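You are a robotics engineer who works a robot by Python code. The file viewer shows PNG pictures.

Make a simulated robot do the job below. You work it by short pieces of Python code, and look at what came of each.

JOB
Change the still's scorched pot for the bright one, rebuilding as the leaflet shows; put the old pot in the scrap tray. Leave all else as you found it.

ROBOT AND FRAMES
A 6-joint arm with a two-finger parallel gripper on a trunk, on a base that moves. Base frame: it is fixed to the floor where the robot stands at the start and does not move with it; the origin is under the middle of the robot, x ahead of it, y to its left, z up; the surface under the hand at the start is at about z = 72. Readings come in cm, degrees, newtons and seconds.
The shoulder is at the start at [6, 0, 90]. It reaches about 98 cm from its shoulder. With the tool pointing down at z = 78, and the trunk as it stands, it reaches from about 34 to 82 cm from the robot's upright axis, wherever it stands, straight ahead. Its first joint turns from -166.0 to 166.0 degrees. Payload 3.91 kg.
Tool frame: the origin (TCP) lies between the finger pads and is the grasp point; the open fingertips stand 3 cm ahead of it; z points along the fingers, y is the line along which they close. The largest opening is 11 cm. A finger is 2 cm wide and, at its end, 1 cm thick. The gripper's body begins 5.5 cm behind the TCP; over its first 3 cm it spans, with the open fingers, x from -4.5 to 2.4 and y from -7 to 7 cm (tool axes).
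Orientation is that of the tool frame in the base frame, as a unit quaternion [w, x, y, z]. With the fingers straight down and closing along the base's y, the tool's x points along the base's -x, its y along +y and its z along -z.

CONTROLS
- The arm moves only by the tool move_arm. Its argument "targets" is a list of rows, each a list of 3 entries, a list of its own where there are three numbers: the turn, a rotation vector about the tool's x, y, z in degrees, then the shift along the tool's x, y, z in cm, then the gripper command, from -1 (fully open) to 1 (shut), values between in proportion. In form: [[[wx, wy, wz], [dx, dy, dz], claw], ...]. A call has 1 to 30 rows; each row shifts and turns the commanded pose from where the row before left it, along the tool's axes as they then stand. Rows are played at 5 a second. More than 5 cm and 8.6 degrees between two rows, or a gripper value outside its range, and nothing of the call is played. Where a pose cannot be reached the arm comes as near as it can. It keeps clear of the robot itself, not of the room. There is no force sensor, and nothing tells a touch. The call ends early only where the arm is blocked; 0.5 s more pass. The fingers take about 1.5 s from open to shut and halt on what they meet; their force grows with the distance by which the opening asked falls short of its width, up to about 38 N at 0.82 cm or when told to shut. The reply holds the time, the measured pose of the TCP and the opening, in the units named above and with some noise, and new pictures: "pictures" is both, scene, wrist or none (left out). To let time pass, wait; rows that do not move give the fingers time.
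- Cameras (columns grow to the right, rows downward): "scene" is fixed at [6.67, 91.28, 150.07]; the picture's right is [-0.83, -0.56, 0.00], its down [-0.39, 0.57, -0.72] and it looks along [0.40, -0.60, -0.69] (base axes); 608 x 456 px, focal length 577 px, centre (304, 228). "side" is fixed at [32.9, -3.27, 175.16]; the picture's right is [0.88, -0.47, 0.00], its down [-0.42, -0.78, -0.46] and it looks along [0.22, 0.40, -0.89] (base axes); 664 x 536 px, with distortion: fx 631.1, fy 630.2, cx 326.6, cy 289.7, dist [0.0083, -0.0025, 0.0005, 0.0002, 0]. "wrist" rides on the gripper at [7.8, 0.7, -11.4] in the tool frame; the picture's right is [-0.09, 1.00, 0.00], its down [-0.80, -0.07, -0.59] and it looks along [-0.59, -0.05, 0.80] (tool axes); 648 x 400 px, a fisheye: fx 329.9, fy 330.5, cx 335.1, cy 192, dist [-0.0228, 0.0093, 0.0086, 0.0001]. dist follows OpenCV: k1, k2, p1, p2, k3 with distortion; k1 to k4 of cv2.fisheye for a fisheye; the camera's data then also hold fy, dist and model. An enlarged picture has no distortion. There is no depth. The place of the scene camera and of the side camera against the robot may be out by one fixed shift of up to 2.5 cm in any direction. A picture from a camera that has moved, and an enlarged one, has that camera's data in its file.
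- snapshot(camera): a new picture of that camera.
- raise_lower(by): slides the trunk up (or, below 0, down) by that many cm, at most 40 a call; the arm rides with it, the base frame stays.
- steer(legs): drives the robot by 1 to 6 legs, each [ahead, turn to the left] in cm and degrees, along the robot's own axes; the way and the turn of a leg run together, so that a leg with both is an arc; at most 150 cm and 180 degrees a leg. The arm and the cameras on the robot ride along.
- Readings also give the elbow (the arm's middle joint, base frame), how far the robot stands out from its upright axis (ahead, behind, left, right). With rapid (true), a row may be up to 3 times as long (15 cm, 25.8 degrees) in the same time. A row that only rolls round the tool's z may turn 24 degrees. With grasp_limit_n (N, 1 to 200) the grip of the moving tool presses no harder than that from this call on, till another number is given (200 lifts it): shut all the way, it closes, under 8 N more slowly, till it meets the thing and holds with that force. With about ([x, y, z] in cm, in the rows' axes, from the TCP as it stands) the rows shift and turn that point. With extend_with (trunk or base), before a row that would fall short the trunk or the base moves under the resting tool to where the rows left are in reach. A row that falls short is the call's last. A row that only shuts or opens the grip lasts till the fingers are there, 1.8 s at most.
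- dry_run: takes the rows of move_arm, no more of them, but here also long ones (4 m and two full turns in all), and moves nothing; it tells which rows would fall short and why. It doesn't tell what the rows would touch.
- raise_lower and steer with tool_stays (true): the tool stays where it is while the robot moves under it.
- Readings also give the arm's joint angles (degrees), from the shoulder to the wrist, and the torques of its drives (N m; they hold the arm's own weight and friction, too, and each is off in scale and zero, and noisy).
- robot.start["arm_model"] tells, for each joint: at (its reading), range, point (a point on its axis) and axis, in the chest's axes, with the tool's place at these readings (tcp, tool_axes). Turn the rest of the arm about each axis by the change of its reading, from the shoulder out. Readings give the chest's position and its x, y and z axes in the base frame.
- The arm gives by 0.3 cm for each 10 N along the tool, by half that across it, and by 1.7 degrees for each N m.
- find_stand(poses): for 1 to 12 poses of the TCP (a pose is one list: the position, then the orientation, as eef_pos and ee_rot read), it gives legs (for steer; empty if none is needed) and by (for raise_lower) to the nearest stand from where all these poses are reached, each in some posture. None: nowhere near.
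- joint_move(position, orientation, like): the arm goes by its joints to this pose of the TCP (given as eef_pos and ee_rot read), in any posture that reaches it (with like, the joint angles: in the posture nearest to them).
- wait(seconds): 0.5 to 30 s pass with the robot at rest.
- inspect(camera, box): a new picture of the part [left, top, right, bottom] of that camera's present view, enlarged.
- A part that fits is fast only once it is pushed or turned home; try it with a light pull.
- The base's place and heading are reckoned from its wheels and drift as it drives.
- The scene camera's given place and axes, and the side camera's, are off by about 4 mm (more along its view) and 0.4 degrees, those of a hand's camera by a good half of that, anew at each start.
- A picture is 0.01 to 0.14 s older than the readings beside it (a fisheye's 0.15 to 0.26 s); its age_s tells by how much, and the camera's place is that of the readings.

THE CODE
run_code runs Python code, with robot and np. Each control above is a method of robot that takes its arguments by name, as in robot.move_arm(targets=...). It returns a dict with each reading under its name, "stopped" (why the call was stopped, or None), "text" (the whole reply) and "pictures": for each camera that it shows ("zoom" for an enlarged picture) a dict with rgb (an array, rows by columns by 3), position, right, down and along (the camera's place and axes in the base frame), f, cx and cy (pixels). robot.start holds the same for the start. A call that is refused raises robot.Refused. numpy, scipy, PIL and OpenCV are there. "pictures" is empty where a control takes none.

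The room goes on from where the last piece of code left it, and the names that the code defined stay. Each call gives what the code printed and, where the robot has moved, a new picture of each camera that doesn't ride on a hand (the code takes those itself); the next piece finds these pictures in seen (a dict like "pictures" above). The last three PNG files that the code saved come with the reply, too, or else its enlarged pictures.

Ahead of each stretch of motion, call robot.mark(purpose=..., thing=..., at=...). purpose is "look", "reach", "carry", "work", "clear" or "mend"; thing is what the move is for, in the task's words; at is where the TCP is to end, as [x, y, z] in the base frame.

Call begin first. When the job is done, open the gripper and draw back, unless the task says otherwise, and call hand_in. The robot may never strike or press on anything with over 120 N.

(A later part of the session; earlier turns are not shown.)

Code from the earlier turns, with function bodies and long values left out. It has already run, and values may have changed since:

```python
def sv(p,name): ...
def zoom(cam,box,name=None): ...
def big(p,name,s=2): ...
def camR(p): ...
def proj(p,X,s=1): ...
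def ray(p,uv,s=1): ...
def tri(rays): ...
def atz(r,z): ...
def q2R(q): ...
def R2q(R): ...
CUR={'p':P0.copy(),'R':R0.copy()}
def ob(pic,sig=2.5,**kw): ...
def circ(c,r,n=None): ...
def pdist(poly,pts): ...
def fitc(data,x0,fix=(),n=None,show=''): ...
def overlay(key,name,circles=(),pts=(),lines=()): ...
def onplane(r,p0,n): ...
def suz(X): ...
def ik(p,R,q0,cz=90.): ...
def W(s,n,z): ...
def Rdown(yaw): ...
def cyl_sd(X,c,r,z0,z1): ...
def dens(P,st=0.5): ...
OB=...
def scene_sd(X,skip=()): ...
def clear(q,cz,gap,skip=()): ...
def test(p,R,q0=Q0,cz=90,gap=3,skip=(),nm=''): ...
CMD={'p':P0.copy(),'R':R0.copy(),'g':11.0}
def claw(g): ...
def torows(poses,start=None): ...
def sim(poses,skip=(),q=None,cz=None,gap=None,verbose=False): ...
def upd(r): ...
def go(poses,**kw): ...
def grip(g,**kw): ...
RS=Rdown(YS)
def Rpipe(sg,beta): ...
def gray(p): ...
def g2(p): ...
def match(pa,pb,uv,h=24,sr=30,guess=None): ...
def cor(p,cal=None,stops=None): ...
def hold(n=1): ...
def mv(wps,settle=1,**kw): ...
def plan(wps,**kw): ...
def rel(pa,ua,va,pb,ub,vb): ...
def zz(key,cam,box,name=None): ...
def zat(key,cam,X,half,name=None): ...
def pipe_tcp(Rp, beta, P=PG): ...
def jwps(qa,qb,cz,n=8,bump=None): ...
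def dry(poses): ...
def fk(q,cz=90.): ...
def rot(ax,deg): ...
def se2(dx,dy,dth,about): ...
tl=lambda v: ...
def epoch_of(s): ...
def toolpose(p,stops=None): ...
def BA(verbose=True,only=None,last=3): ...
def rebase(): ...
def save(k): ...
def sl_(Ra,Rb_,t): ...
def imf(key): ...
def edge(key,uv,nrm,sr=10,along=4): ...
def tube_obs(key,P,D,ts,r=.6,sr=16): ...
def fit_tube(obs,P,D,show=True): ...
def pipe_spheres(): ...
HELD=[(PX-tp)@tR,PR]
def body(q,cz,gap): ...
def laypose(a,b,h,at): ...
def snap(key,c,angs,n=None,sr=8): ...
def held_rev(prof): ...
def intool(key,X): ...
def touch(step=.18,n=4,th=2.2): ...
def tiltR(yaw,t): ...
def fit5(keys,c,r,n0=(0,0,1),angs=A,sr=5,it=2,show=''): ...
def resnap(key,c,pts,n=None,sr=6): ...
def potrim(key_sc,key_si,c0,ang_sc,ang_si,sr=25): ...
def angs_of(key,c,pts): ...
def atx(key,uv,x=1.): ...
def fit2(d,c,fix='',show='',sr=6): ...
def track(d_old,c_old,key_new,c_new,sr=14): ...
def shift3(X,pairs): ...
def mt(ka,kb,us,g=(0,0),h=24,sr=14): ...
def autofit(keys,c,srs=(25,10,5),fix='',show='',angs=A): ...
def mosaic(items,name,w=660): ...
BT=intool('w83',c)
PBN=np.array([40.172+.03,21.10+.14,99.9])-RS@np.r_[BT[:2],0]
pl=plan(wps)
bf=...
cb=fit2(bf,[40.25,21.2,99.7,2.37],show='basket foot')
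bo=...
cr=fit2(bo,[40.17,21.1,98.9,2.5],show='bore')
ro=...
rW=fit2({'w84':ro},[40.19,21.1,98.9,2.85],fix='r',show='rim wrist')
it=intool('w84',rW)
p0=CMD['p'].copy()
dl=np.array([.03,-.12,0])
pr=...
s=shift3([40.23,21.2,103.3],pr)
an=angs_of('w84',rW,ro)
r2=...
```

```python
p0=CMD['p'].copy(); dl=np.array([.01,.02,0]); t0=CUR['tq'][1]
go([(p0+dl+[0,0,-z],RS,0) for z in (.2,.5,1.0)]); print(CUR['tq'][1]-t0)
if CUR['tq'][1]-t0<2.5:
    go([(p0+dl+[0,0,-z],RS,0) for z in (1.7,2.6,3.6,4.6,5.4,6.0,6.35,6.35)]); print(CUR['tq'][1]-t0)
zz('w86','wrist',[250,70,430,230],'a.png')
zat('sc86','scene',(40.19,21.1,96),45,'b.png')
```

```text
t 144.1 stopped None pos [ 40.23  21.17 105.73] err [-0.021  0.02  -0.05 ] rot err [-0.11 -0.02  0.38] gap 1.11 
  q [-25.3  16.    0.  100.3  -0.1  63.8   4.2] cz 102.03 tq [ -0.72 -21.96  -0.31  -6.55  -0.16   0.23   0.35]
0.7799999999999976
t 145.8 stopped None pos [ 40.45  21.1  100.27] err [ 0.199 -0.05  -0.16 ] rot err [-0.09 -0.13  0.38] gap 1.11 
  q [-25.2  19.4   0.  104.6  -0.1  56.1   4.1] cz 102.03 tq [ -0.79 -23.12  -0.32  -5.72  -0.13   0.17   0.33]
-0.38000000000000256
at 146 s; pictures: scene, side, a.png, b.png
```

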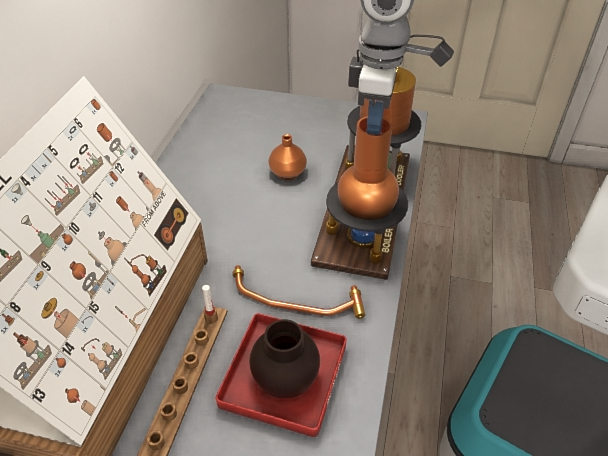

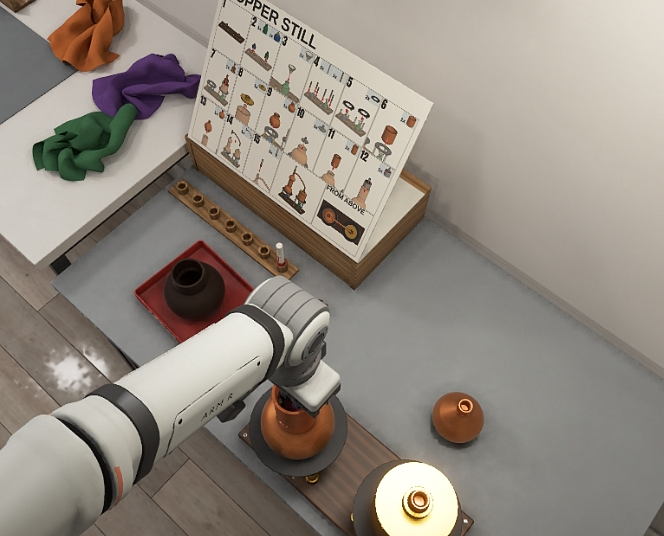

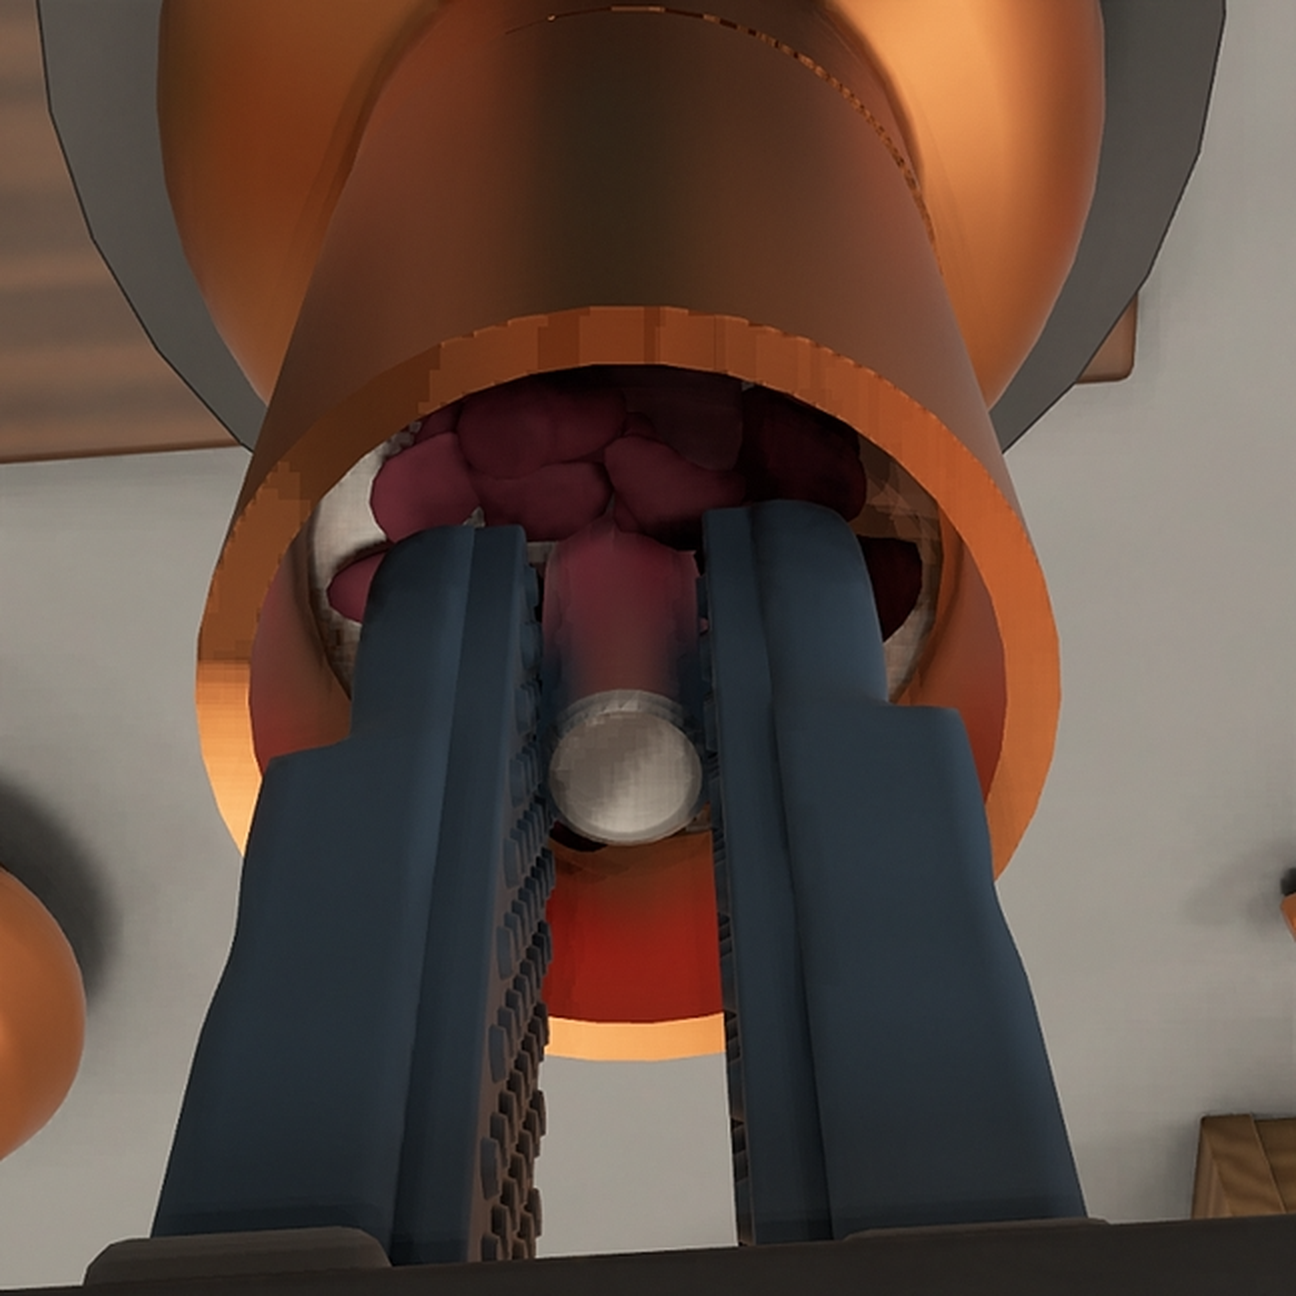

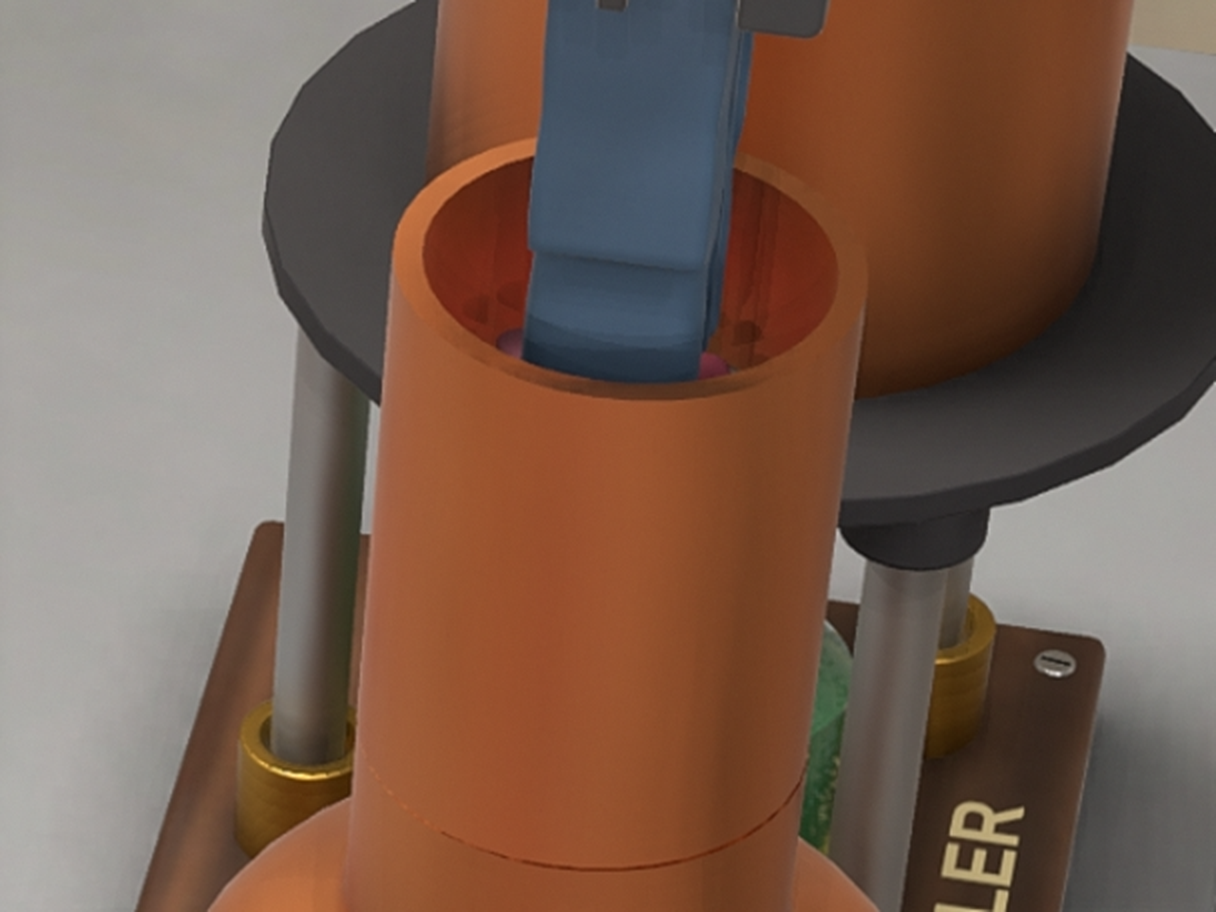

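```python
ro=[(196,690),(210,590),(250,495),(320,412),(410,355),(510,320),(630,306),(750,321),(860,364),(950,432),(1015,515),(1050,600),(1060,690),(1048,790),(1010,865),(208,780),(235,845),(570,1055),(630,1060),(700,1055)]
rW=fit2({'w86':ro},[40.19,21.1,98.9,2.85],fix='r',show='rim wrist'); it=intool('w86',rW); print(it)
kn=[(552,775),(565,812),(595,837),(626,844),(660,837),(690,812),(702,772)]
k=fit2({'w86':kn},[*(CMD['p']+RS@[BT[0],BT[1],1.5]),.6],fix='xyr',show='knob'); print(intool('w86',k))
```

```text
rim wrist raw [40.174 21.138 98.726  2.85 ] rms px 1.9
rim wrist [40.195 21.145 98.701  2.85 ] rms px 1.2
[0.054 0.015 1.729]
knob raw [40.242 21.14  99.043  0.6  ] rms px 8.9
knob [40.242 21.14  99.063  0.6  ] rms px 10.5
[ 0.012 -0.006  1.367]
at 146 s; pictures: none, as the robot has not moved
```

```python
p0=CMD['p'].copy(); t0=CUR['tq'][1]
go([(p0+[0,0,-z],RS,0) for z in (.4,.7,.82,.82)]); print(CUR['tq'][1]-t0)
zz('w87','wrist',[250,70,430,230],'a.png')
an=angs_of('w86',rW,ro); r2=rW+[0,0,-.1,0]
for s_ in (20,8,5): r2=fitc({'w87':snap('w87',r2,an,sr=s_)},r2,fix='r')
print(intool('w87',r2),[m[3]-m[2] for m in mt('w86','w87',[(626,775),(500,470),(660,470)],h=40)])
```

```text
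t 146.7 stopped None pos [40.36 21.14 99.98] err [ 0.109 -0.01   0.37 ] rot err [-0.09 -0.13  0.38] gap 1.11 
  q [-25.2  19.7   0.  104.7  -0.1  55.5   4.1] cz 101.85 tq [ -1.33 -15.86  -0.38  -3.17  -0.15   0.18   0.43]
7.260000000000002
 [40.226 21.142 98.496  2.85 ] rms px 3.4
 [40.237 21.152 98.477  2.85 ] rms px 1.7
 [40.246 21.151 98.469  2.85 ] rms px 0.8
[0.004 0.003 1.141] [array([0, 0]), array([ 5, 12]), array([-14, -13])]
at 147 s; pictures: scene, side, a.png
```

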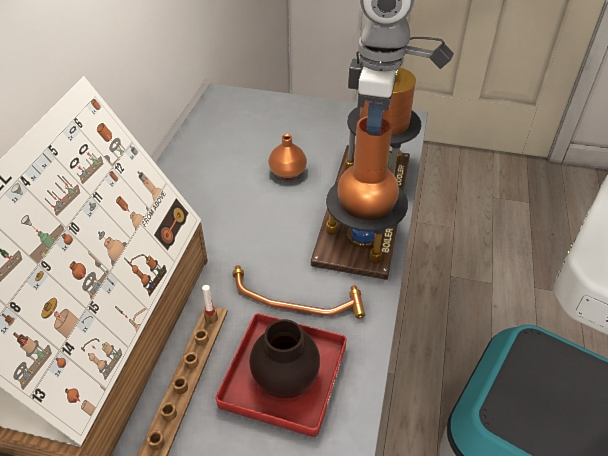

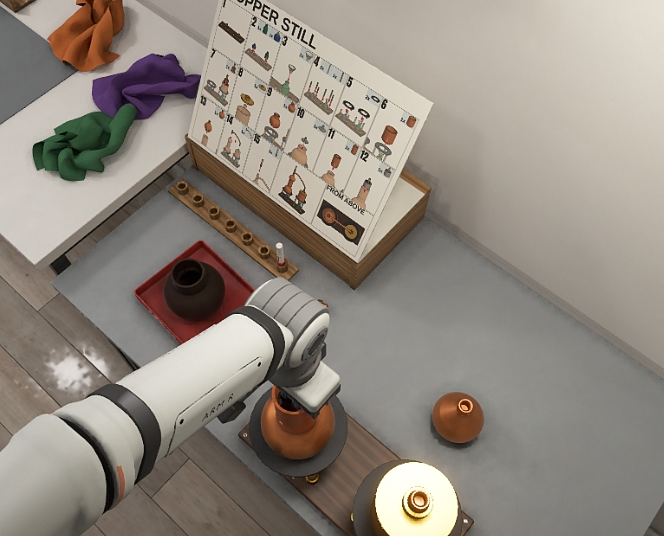

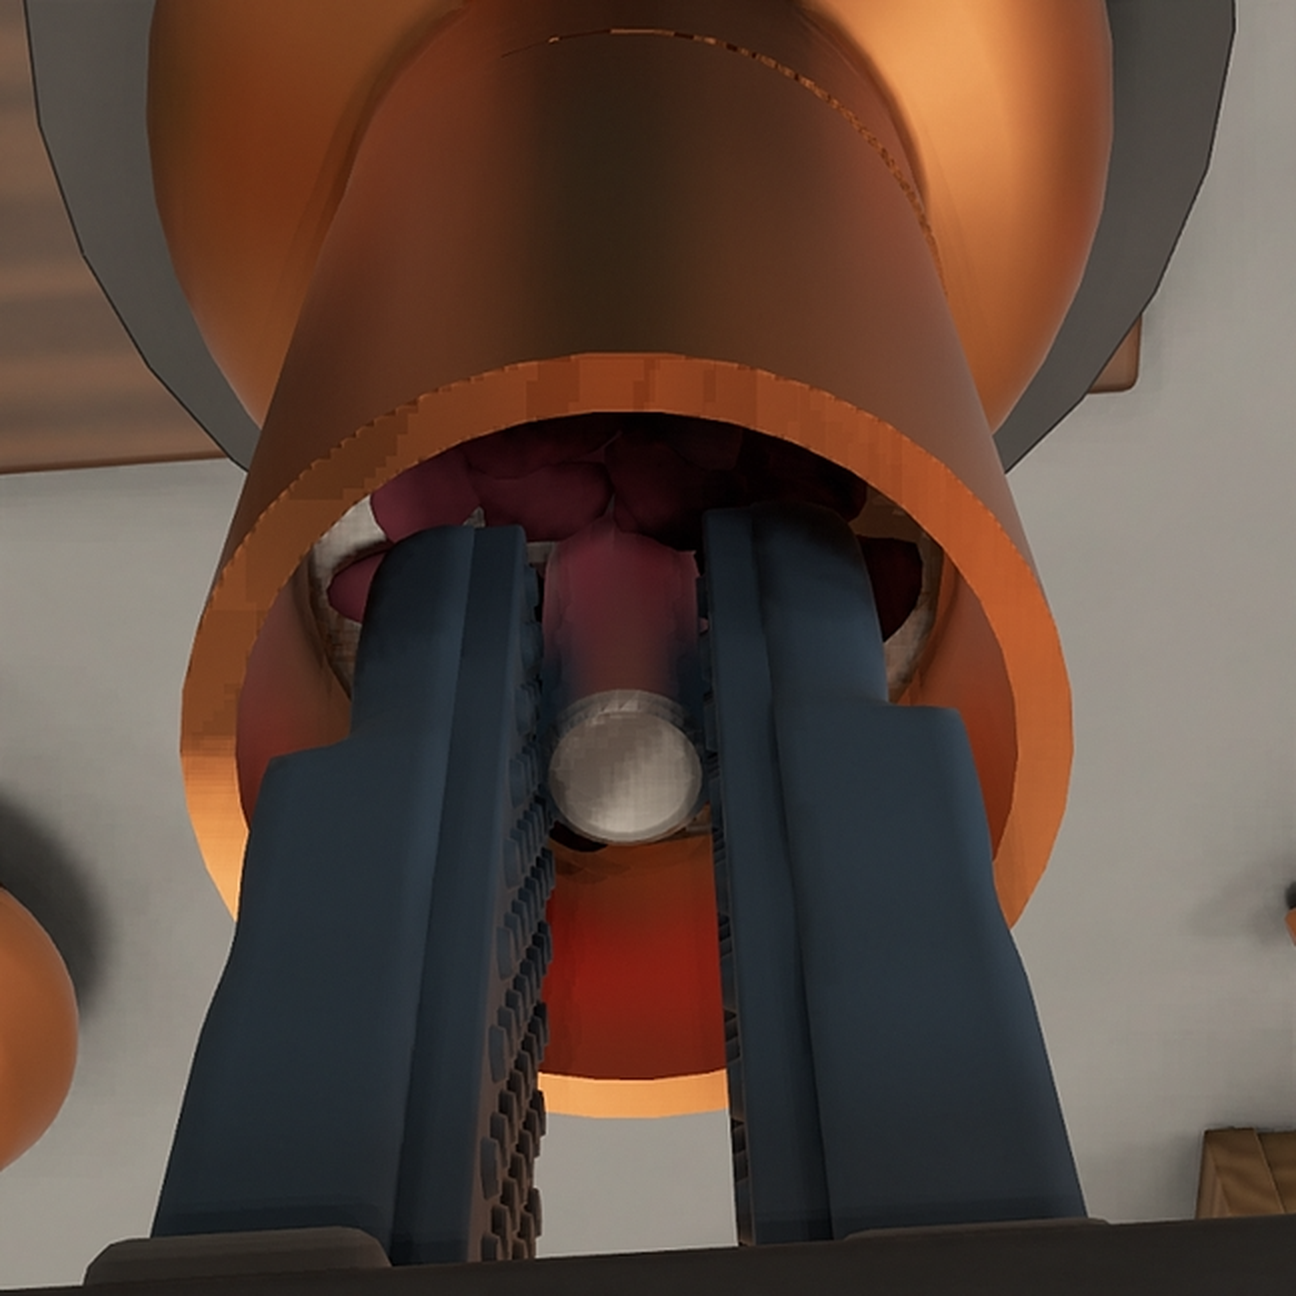

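```python
save('basket_on2'); HELD.clear()
p0=CMD['p'].copy(); PH=np.array([64.44,12.24,83.28])
wps=[dict(p=p0+[0,0,3.0],g=1.75,v=1.5,b=.5),dict(p=p0+[0,0,7],g=2.2,v=3,b=2),dict(p=np.array([58,17,105.]),g=4,v=4.2,b=6),dict(p=PH+[0,0,11],g=4,v=4,b=3),dict(p=PH,g=3.8,v=2.5)]
pl=plan(wps,start=dict(CMD,g=1.75)); sim(pl,verbose=True)
```

```text
0 [ 40.3  21.1 100.5] [-25.  19.   0. 105.   0.  56.   4.] [(-1.4, 'column', 'finger'), (5.5, 'pot', 'finger')]
1 [ 40.3  21.1 101.9] [-25.  18.   0. 103.   0.  58.   4.] [(0.0, 'column', 'finger'), (6.9, 'pot', 'finger')]
2 [ 40.3  21.1 103.5] [-25.  17.   0. 102.   0.  61.   4.] [(1.6, 'column', 'finger'), (8.5, 'pot', 'finger')]
3 [ 40.5  21.1 105.8] [-25.  16.   0. 100.   0.  64.   4.] [(3.9, 'column', 'finger'), (10.8, 'pot', 'finger')]
4 [ 43.   20.5 106.4] [-23.  19.   0.  95.   0.  66.   2.] [(4.5, 'column', 'finger'), (11.4, 'pot', 'finger')]
5 [ 46.9  19.6 106. ] [-21.  24.   0.  89.   0.  68.  -0.] [(4.9, 'column', 'finger'), (11.3, 'pot', 'finger')]
6 [ 50.8  18.7 105.6] [-18.  29.   0.  81.   0.  70.  -2.] [(7.4, 'column', 'finger'), (11.2, 'cooler', 'finger')]
7 [ 54.6  17.7 105.1] [-16.  34.   0.  74.   0.  73.  -4.] [(10.5, 'column', 'finger'), (11.2, 'cooler', 'finger')]
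8 [ 57.8  16.6 103.6] [-15.  39.   0.  67.   0.  74.  -6.] [(11.4, 'cooler', 'finger'), (13.2, 'column', 'finger')]
9 [ 60.1  15.4 101.3] [-13.  43.   0.  63.   0.  74.  -8.] [(11.6, 'cooler', 'finger'), (15.1, 'column', 'body')]
10 [62.  14.  98.3] [-12.  47.   0.  61.   0.  72.  -9.] [(12.2, 'cooler', 'cam'), (13.5, 'head_down', 'finger')]
11 [63.7 12.8 95.4] [-10.  51.   0.  59.   0.  71. -10.] [(10.2, 'cooler', 'cam'), (10.6, 'head_down', 'finger')]
12 [64.3 12.3 93.1] [-10.  53.   0.  58.  -0.  69. -11.] [(8.4, 'cooler', 'cam'), (8.4, 'head_down', 'finger')]
13 [64.4 12.2 90.7] [-10.  54.   0.  59.  -0.  67. -11.] [(6.1, 'head_down', 'finger'), (6.7, 'cooler', 'cam')]
14 [64.4 12.2 88.3] [-10.  56.   0.  60.  -0.  64. -11.] [(3.7, 'head_down', 'finger'), (5.3, 'cooler', 'cam')]
15 [64.4 12.2 85.9] [-10.  57.   0.  61.  -0.  62. -11.] [(1.6, 'head_down', 'finger'), (4.4, 'cooler', 'cam')]
16 [64.4 12.2 84. ] [-10.  59.   0.  61.  -0.  60. -11.] [(0.8, 'head_down', 'finger'), (4.2, 'cooler', 'cam')]
17 [64.4 12.2 83.3] [-10.  59.   0.  61.  -0.  60. -11.] [(0.8, 'head_down', 'finger'), (4.2, 'cooler', 'cam')]
18 rows; q min [-25.  16.   0.  58.  -0.  56. -11.] max [-10.  59.   0. 105.   0.  74.   4.] max dq [2. 5. 0. 8. 0. 3. 2.] end [-10.  59.   0.  61.  -0.  60. -11.]
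   [(-1.4, 'column', 'finger', 0), (0.8, 'head_down', 'finger', 16), (4.2, 'cooler', 'cam', 16), (5.5, 'pot', 'finger', 0), (8.4, 'table', 'finger', 17)]
at 147 s; pictures: none, as the robot has not moved
```

```python
robot.mark(purpose='clear',thing='basket',at=(p0+[0,0,6]).tolist())
go([(p0,RS,1.75)]+pl[:4])
zat('sc88','scene',(40.19,21.1,98.5),28,'c.png')
robot.mark(purpose='reach',thing='head',at=PH.tolist())
go(pl[4:]+[pl[-1]]*2)
zz('w88','wrist',[230,30,450,240],'a.png')
zat('si88','side',(40.19,21.1,98.9),30,'b.png'); zat('sc88','scene',(40.19,21.1,98.5),28,'c.png')
```

```text
t 148.6 stopped None pos [ 40.77  21.06 105.73] err [ 0.236 -0.024 -0.09 ] rot err [-0.09 -0.13  0.38] gap 2.15 
  q [-24.9  16.6   0.   99.5  -0.1  63.8   3.8] cz 101.96 tq [ -1.14 -20.96  -0.2   -6.09  -0.19   0.12   0.44]
t 151.9 stopped None pos [64.59 12.19 83.1 ] err [ 0.15 -0.05 -0.18] rot err [0.23 0.04 0.26] gap 3.78 
  q [ -9.9  59.3   0.   60.9   0.2  59.8 -11.2] cz 101.96 tq [ -0.97 -39.    -0.46  -5.75  -0.14   0.18   0.38]
at 152 s; pictures: scene, side, a.png, b.png, c.png
```

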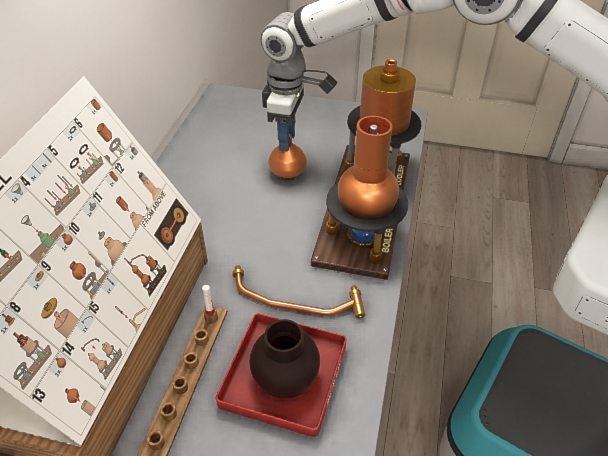

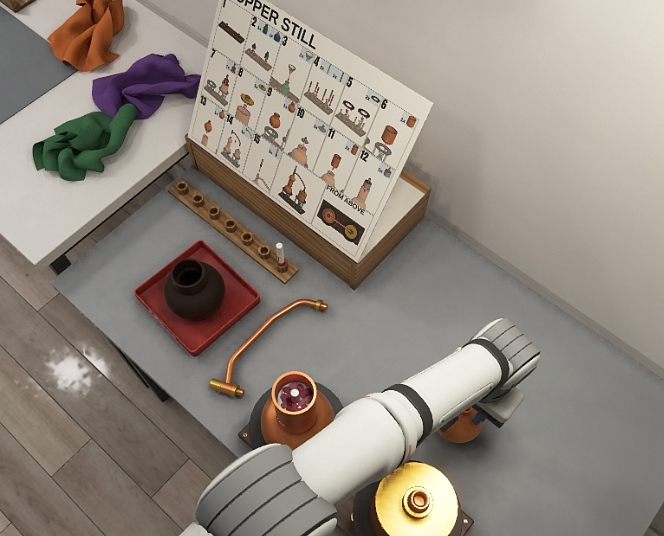

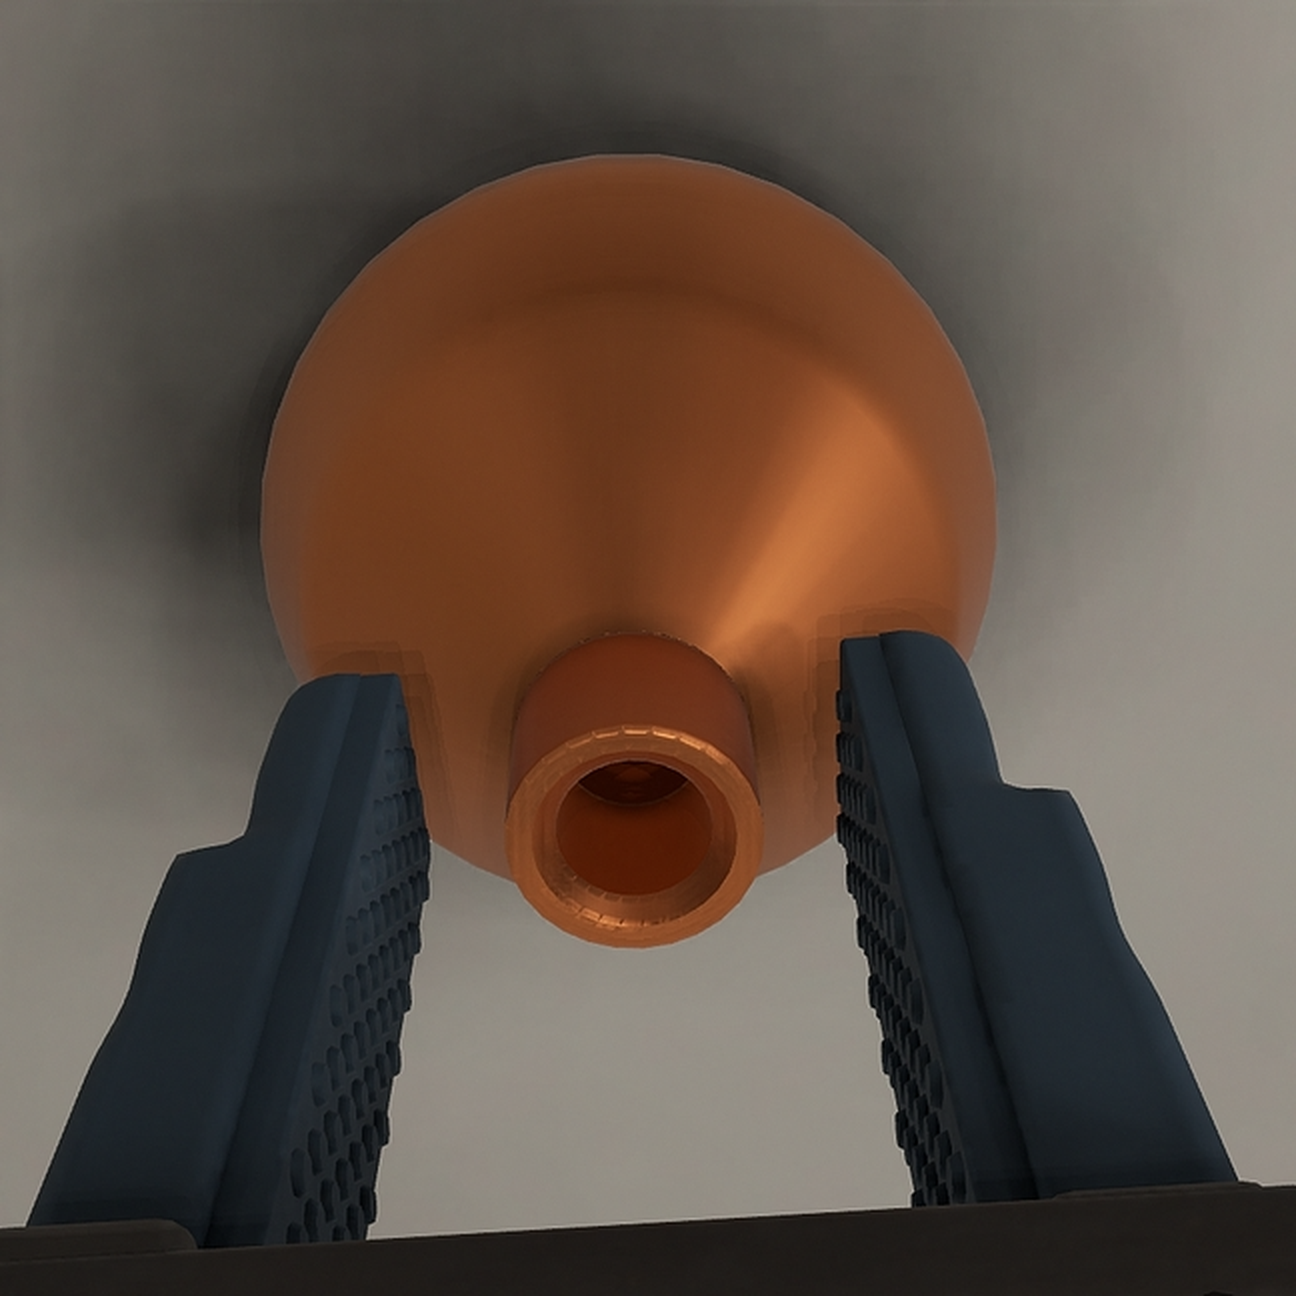

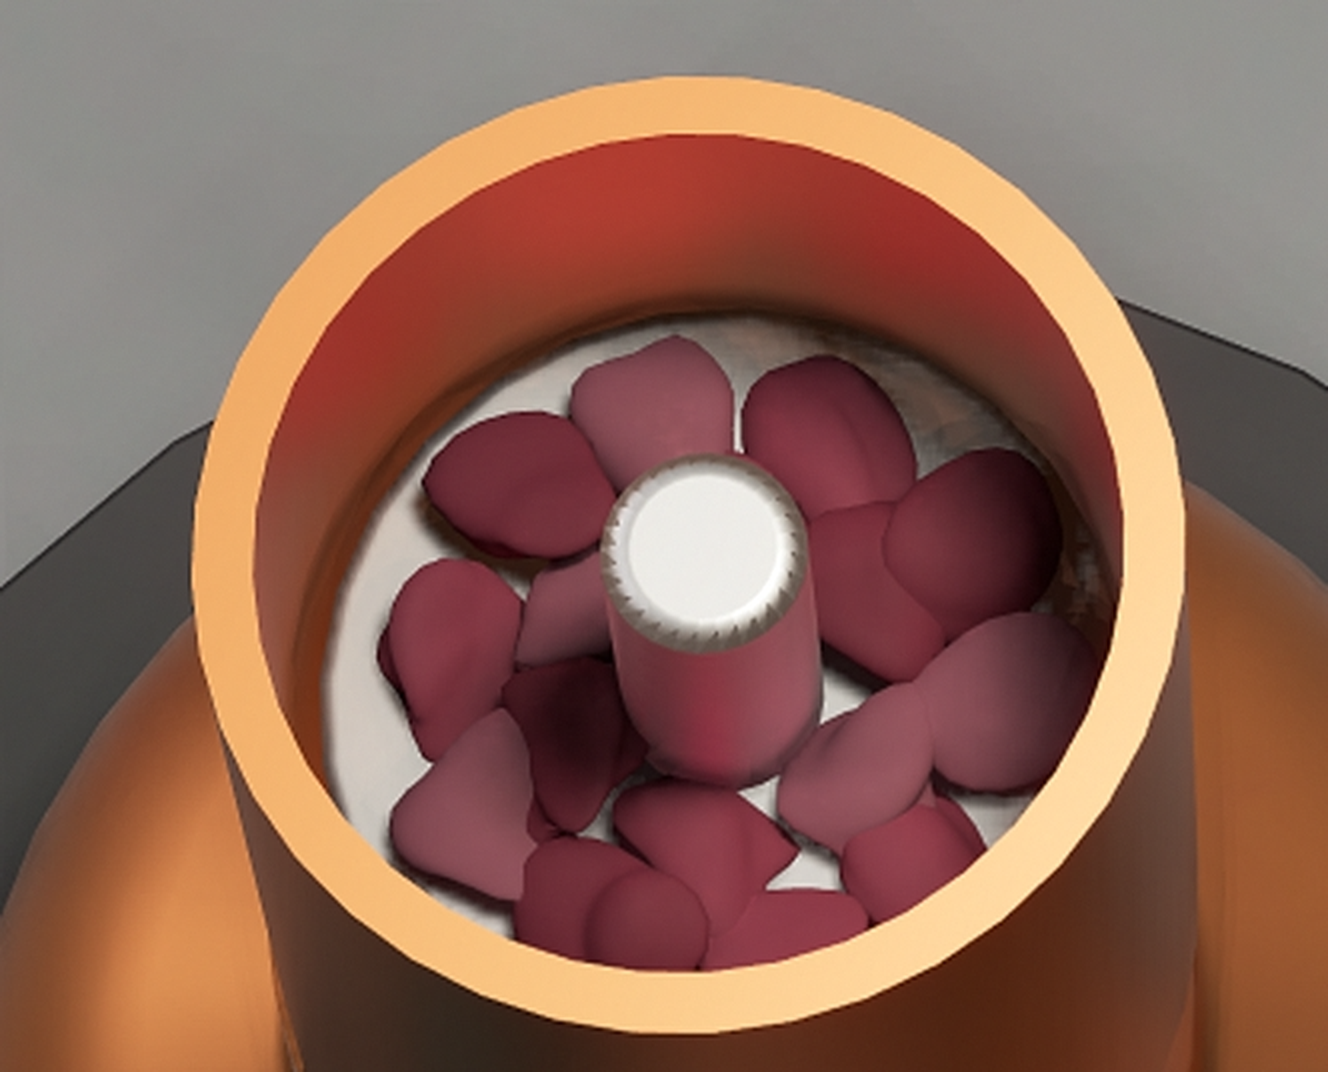

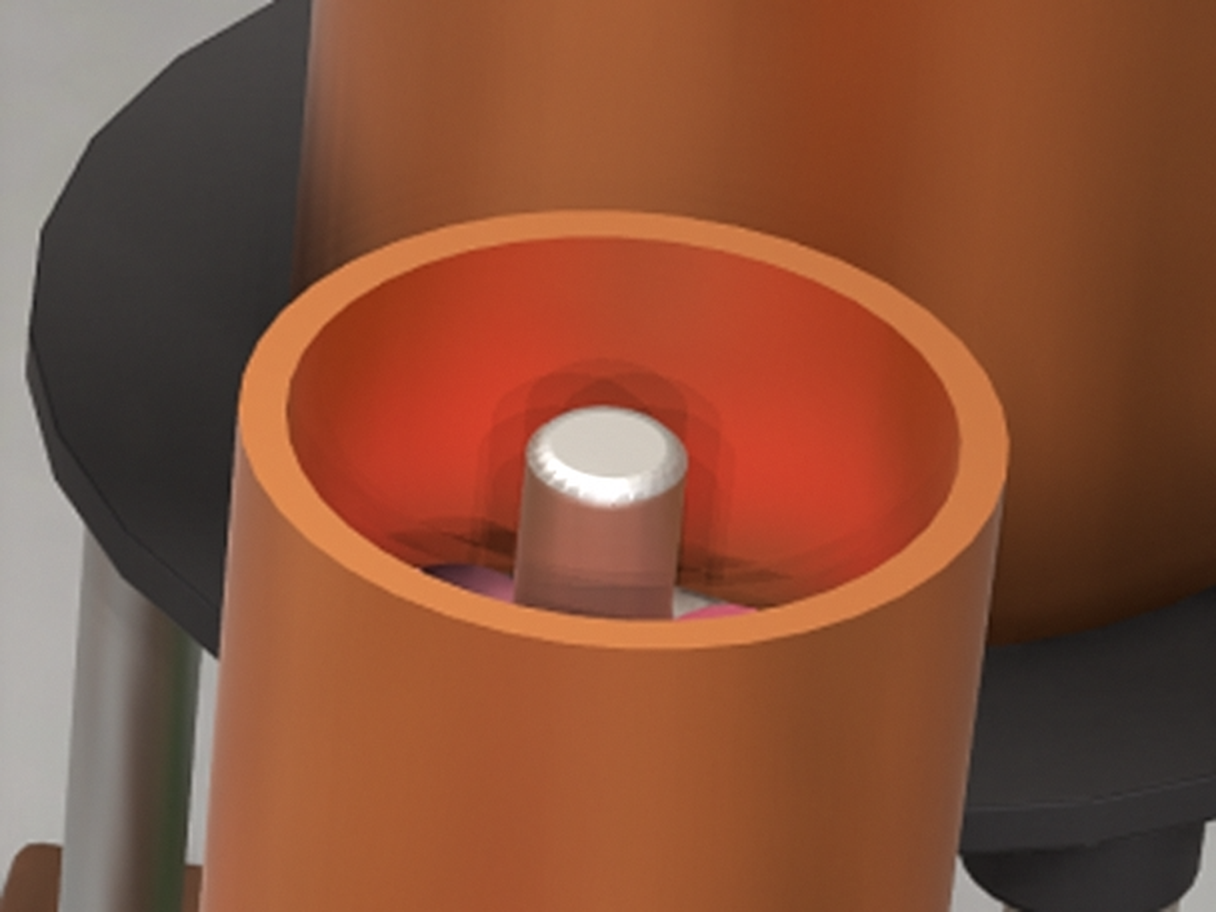

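```python
CT=autofit(['si88','sc88'],[40.19,21.1,98.9,2.5],srs=(12,5),show='column bore')
autofit(['si88','sc88'],[40.28,21.1,98.6,.6],srs=(15,6),fix='r',show='basket knob')
go([(PH,RS,0)],grasp_limit_n=25); save('head_pick')
zz('w89','wrist',[230,30,450,240],'a.png')
hb=[(261,520),(272,430),(305,345),(370,260),(450,198),(540,163),(630,154),(720,164),(810,200),(890,263),(955,350),(988,440),(997,520),(990,600),(268,600)]
c0=fit2({'w88':hb},[PH[0],PH[1],76.2,4.2],fix='r',show='bulb before'); print(intool('w88',c0))
c1=c0.copy()
for s_ in (20,8,5): c1=fitc({'w89':snap('w89',c1,angs_of('w88',c0,hb),sr=s_)},c1,fix='r')
print(intool('w89',c1))
nt=[(506,830),(515,875),(545,915),(590,941),(635,948),(680,941),(725,915),(753,873),(762,825)]
n0=fit2({'w88':nt},[PH[0],PH[1],81.85,1.09],fix='r',show='neck before'); print(intool('w88',n0))
```

```text
column bore [40.229 21.053 98.908  2.491] median px 1.0 rms 1.4
basket knob [40.264 21.157 98.675  0.6  ] median px 2.0 rms 2.5
t 153.3 stopped None pos [64.68 12.31 83.21] err [ 0.24  0.07 -0.07] rot err [-0.09 -0.13  0.15] gap 2.15 
  q [-10.   59.3   0.   60.8  -0.1  59.7 -10.9] cz 101.96 tq [ -1.21 -38.3   -0.24  -5.78  -0.26   0.11   0.41]
bulb before raw [64.46  12.254 75.522  4.2  ] rms px 2.2
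bulb before [64.473 12.26  75.505  4.2  ] rms px 1.9
[-0.037  0.007  7.775]
 [64.407 12.209 75.451  4.2  ] rms px 1.7
 [64.41  12.207 75.437  4.2  ] rms px 1.8
 [64.41  12.207 75.436  4.2  ] rms px 1.7
[ 0.039 -0.02   7.844]
neck before raw [64.49 12.31 81.74  1.09] rms px 1.0
neck before [64.343 12.264 81.976  1.09 ] rms px 0.3
[0.082 0.057 1.304]
at 153 s; pictures: scene, side, a.png
```

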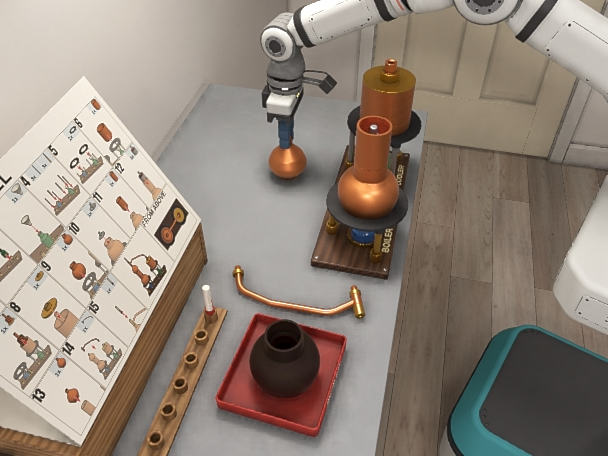

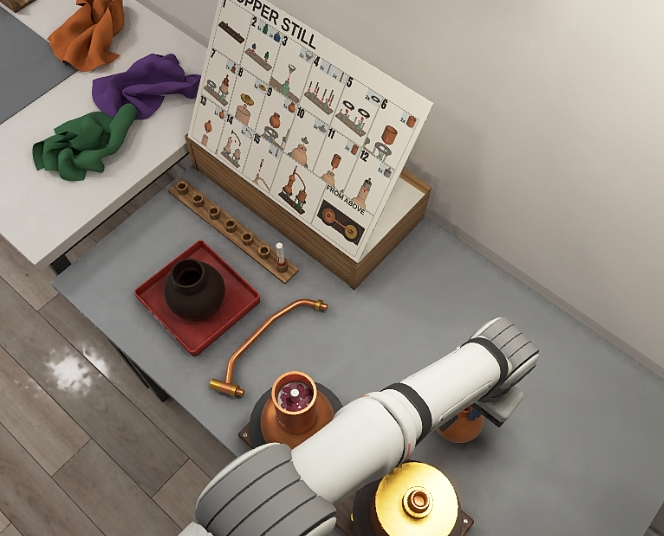

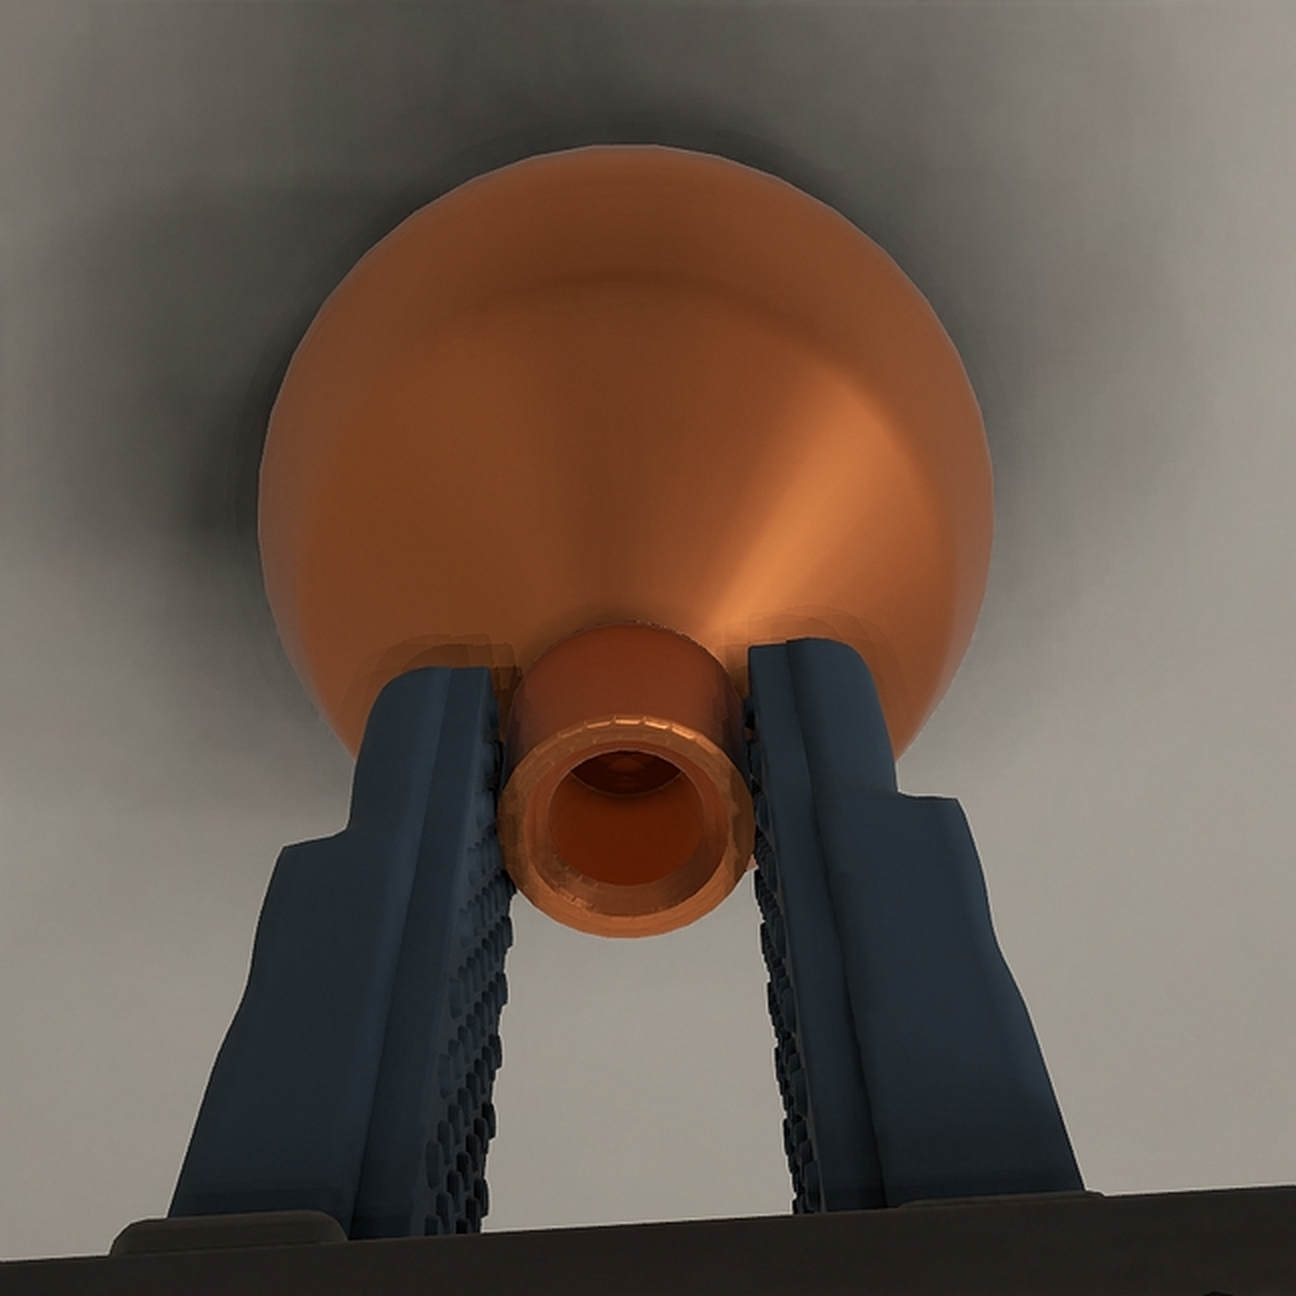

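```python
HOB=OB.pop('head_down'); held_rev([(1.8,1.1),(5.5,3.3),(7.6,4.2),(9.6,2.9),(10.75,2.43)])
PHN=np.array([CT[0]+.03,CT[1]+.05,108.9])-RS@np.array([.06,0,0]); p0=CMD['p'].copy(); print(PHN)
wps=[dict(p=p0+[-.3,.5,19],v=4,b=6),dict(p=np.array([53,18,114.5]),v=4,b=6),dict(p=PHN+[.3,-.1,5.3],v=3,b=2),dict(p=PHN+[0,0,1.9],v=1.5)]
pl=plan(wps); sim(pl,gap=2.2,verbose=True); print(dry(pl))
```

```text
[ 40.315  21.124 108.9  ]
0 [64.4 12.3 84.2] [-10.  59.   0.  61.  -0.  60. -11.] [(1.0, 'table', 'held'), (4.2, 'cooler', 'cam')]
1 [64.4 12.3 86.3] [-10.  57.   0.  61.  -0.  62. -11.] [(3.1, 'table', 'held'), (4.5, 'cooler', 'cam')]
2 [64.3 12.4 89.5] [-10.  55.   0.  60.  -0.  65. -11.] [(6.0, 'cooler', 'cam'), (6.4, 'table', 'held')]
3 [64.3 12.5 93.5] [-10.  52.   0.  58.  -0.  70. -11.] [(8.4, 'cooler', 'held'), (10.3, 'table', 'held')]
4 [64.2 12.6 97.5] [-10.  51.   0.  55.  -0.  74. -11.] [(8.8, 'cooler', 'held'), (14.3, 'table', 'held')]
5 [ 63.5  13.  101.1] [-11.  48.   0.  54.   0.  78. -10.] [(10.2, 'cooler', 'held'), (15.9, 'pot', 'held')]
6 [ 61.9  13.8 104.4] [-11.  45.   0.  55.   0.  80.  -9.] [(9.6, 'cooler', 'held'), (15.6, 'pot', 'held')]
7 [ 59.5  14.9 107.3] [-13.  40.   0.  59.   0.  81.  -8.] [(9.0, 'cooler', 'held'), (13.3, 'column', 'held')]
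8 [ 57.   16.1 110.1] [-14.  36.   0.  62.   0.  82.  -6.] [(9.6, 'cooler', 'held'), (11.1, 'column', 'held')]
9 [ 54.2  17.3 112.5] [-16.  32.   0.  66.   0.  83.  -5.] [(9.5, 'column', 'held'), (10.3, 'cooler', 'held')]
10 [ 51.7  18.2 113.7] [-18.  28.   0.  70.   0.  82.  -3.] [(7.7, 'column', 'held'), (11.0, 'cooler', 'held')]
11 [ 49.1  18.9 114.3] [-19.  24.   0.  75.   0.  81.  -2.] [(5.9, 'column', 'held'), (11.5, 'cooler', 'held')]
12 [ 46.2  19.7 114.3] [-21.  20.   0.  81.   0.  79.   0.] [(4.4, 'column', 'held'), (11.2, 'pot', 'held')]
13 [ 43.3  20.4 114.3] [-23.  17.   0.  86.   0.  77.   2.] [(4.1, 'column', 'held'), (11.0, 'pot', 'held')]
14 [ 41.2  20.9 114. ] [-24.  14.   0.  90.   0.  76.   3.] [(3.8, 'column', 'held'), (10.7, 'pot', 'held')]
15 [ 40.6  21.  113. ] [-25.  14.   0.  92.   0.  74.   4.] [(2.9, 'column', 'held'), (9.8, 'pot', 'held')]
16 [ 40.4  21.1 111.6] [-25.  14.   0.  94.   0.  72.   4.] [(1.4, 'column', 'held'), (8.3, 'pot', 'held')]
17 [ 40.3  21.1 110.8] [-25.  14.   0.  95.   0.  71.   4.] [(0.6, 'column', 'held'), (7.5, 'pot', 'held')]
18 rows; q min [-25.  14.   0.  54.  -0.  60. -11.] max [-10.  59.   0.  95.   0.  83.   4.] max dq [2. 4. 0. 6. 0. 5. 2.] end [-25.  14.   0.  95.   0.  71.   4.]
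   [(0.6, 'column', 'held', 17), (1.0, 'table', 'held', 0), (4.2, 'cooler', 'cam', 0), (7.5, 'pot', 'held', 17), (14.2, 'ring', 'held', 1)]
every row is in reach
at 153 s; pictures: scene, side
```

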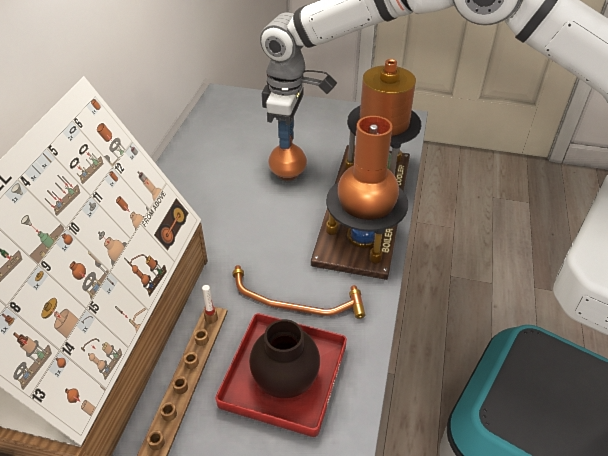

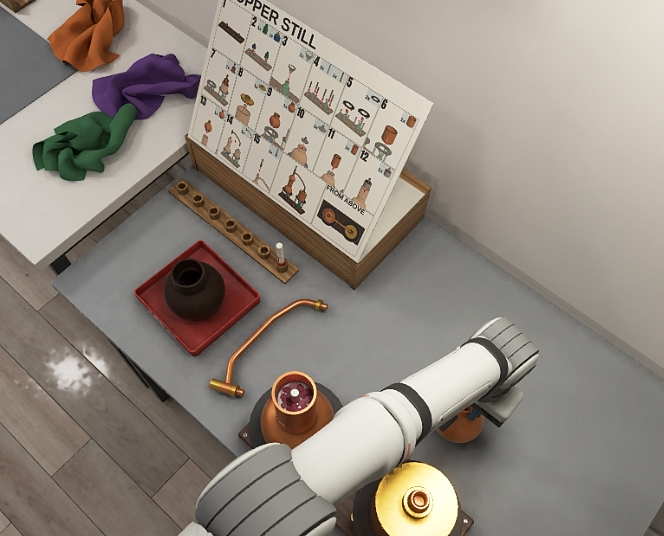

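```python
robot.mark(purpose='carry',thing='head',at=PHN.tolist())
go(pl+[pl[-1]]*2)
zz('w90','wrist',[230,0,450,210],'a.png')
zat('sc90','scene',(40.22,21.05,101.5),36,'b.png')
zat('si90','side',(40.22,21.05,101),46,'c.png')
```

```text
t 157.4 stopped None pos [ 40.51  21.12 110.67] err [ 0.195 -0.004 -0.13 ] rot err [-0.11 -0.02  0.15] gap 2.11 
  q [-25.1  14.2   0.   94.9  -0.1  70.9   4.2] cz 101.96 tq [ -0.92 -22.37  -0.22  -6.81  -0.07   0.29   0.35]
at 157 s; pictures: scene, side, a.png, b.png, c.png
```

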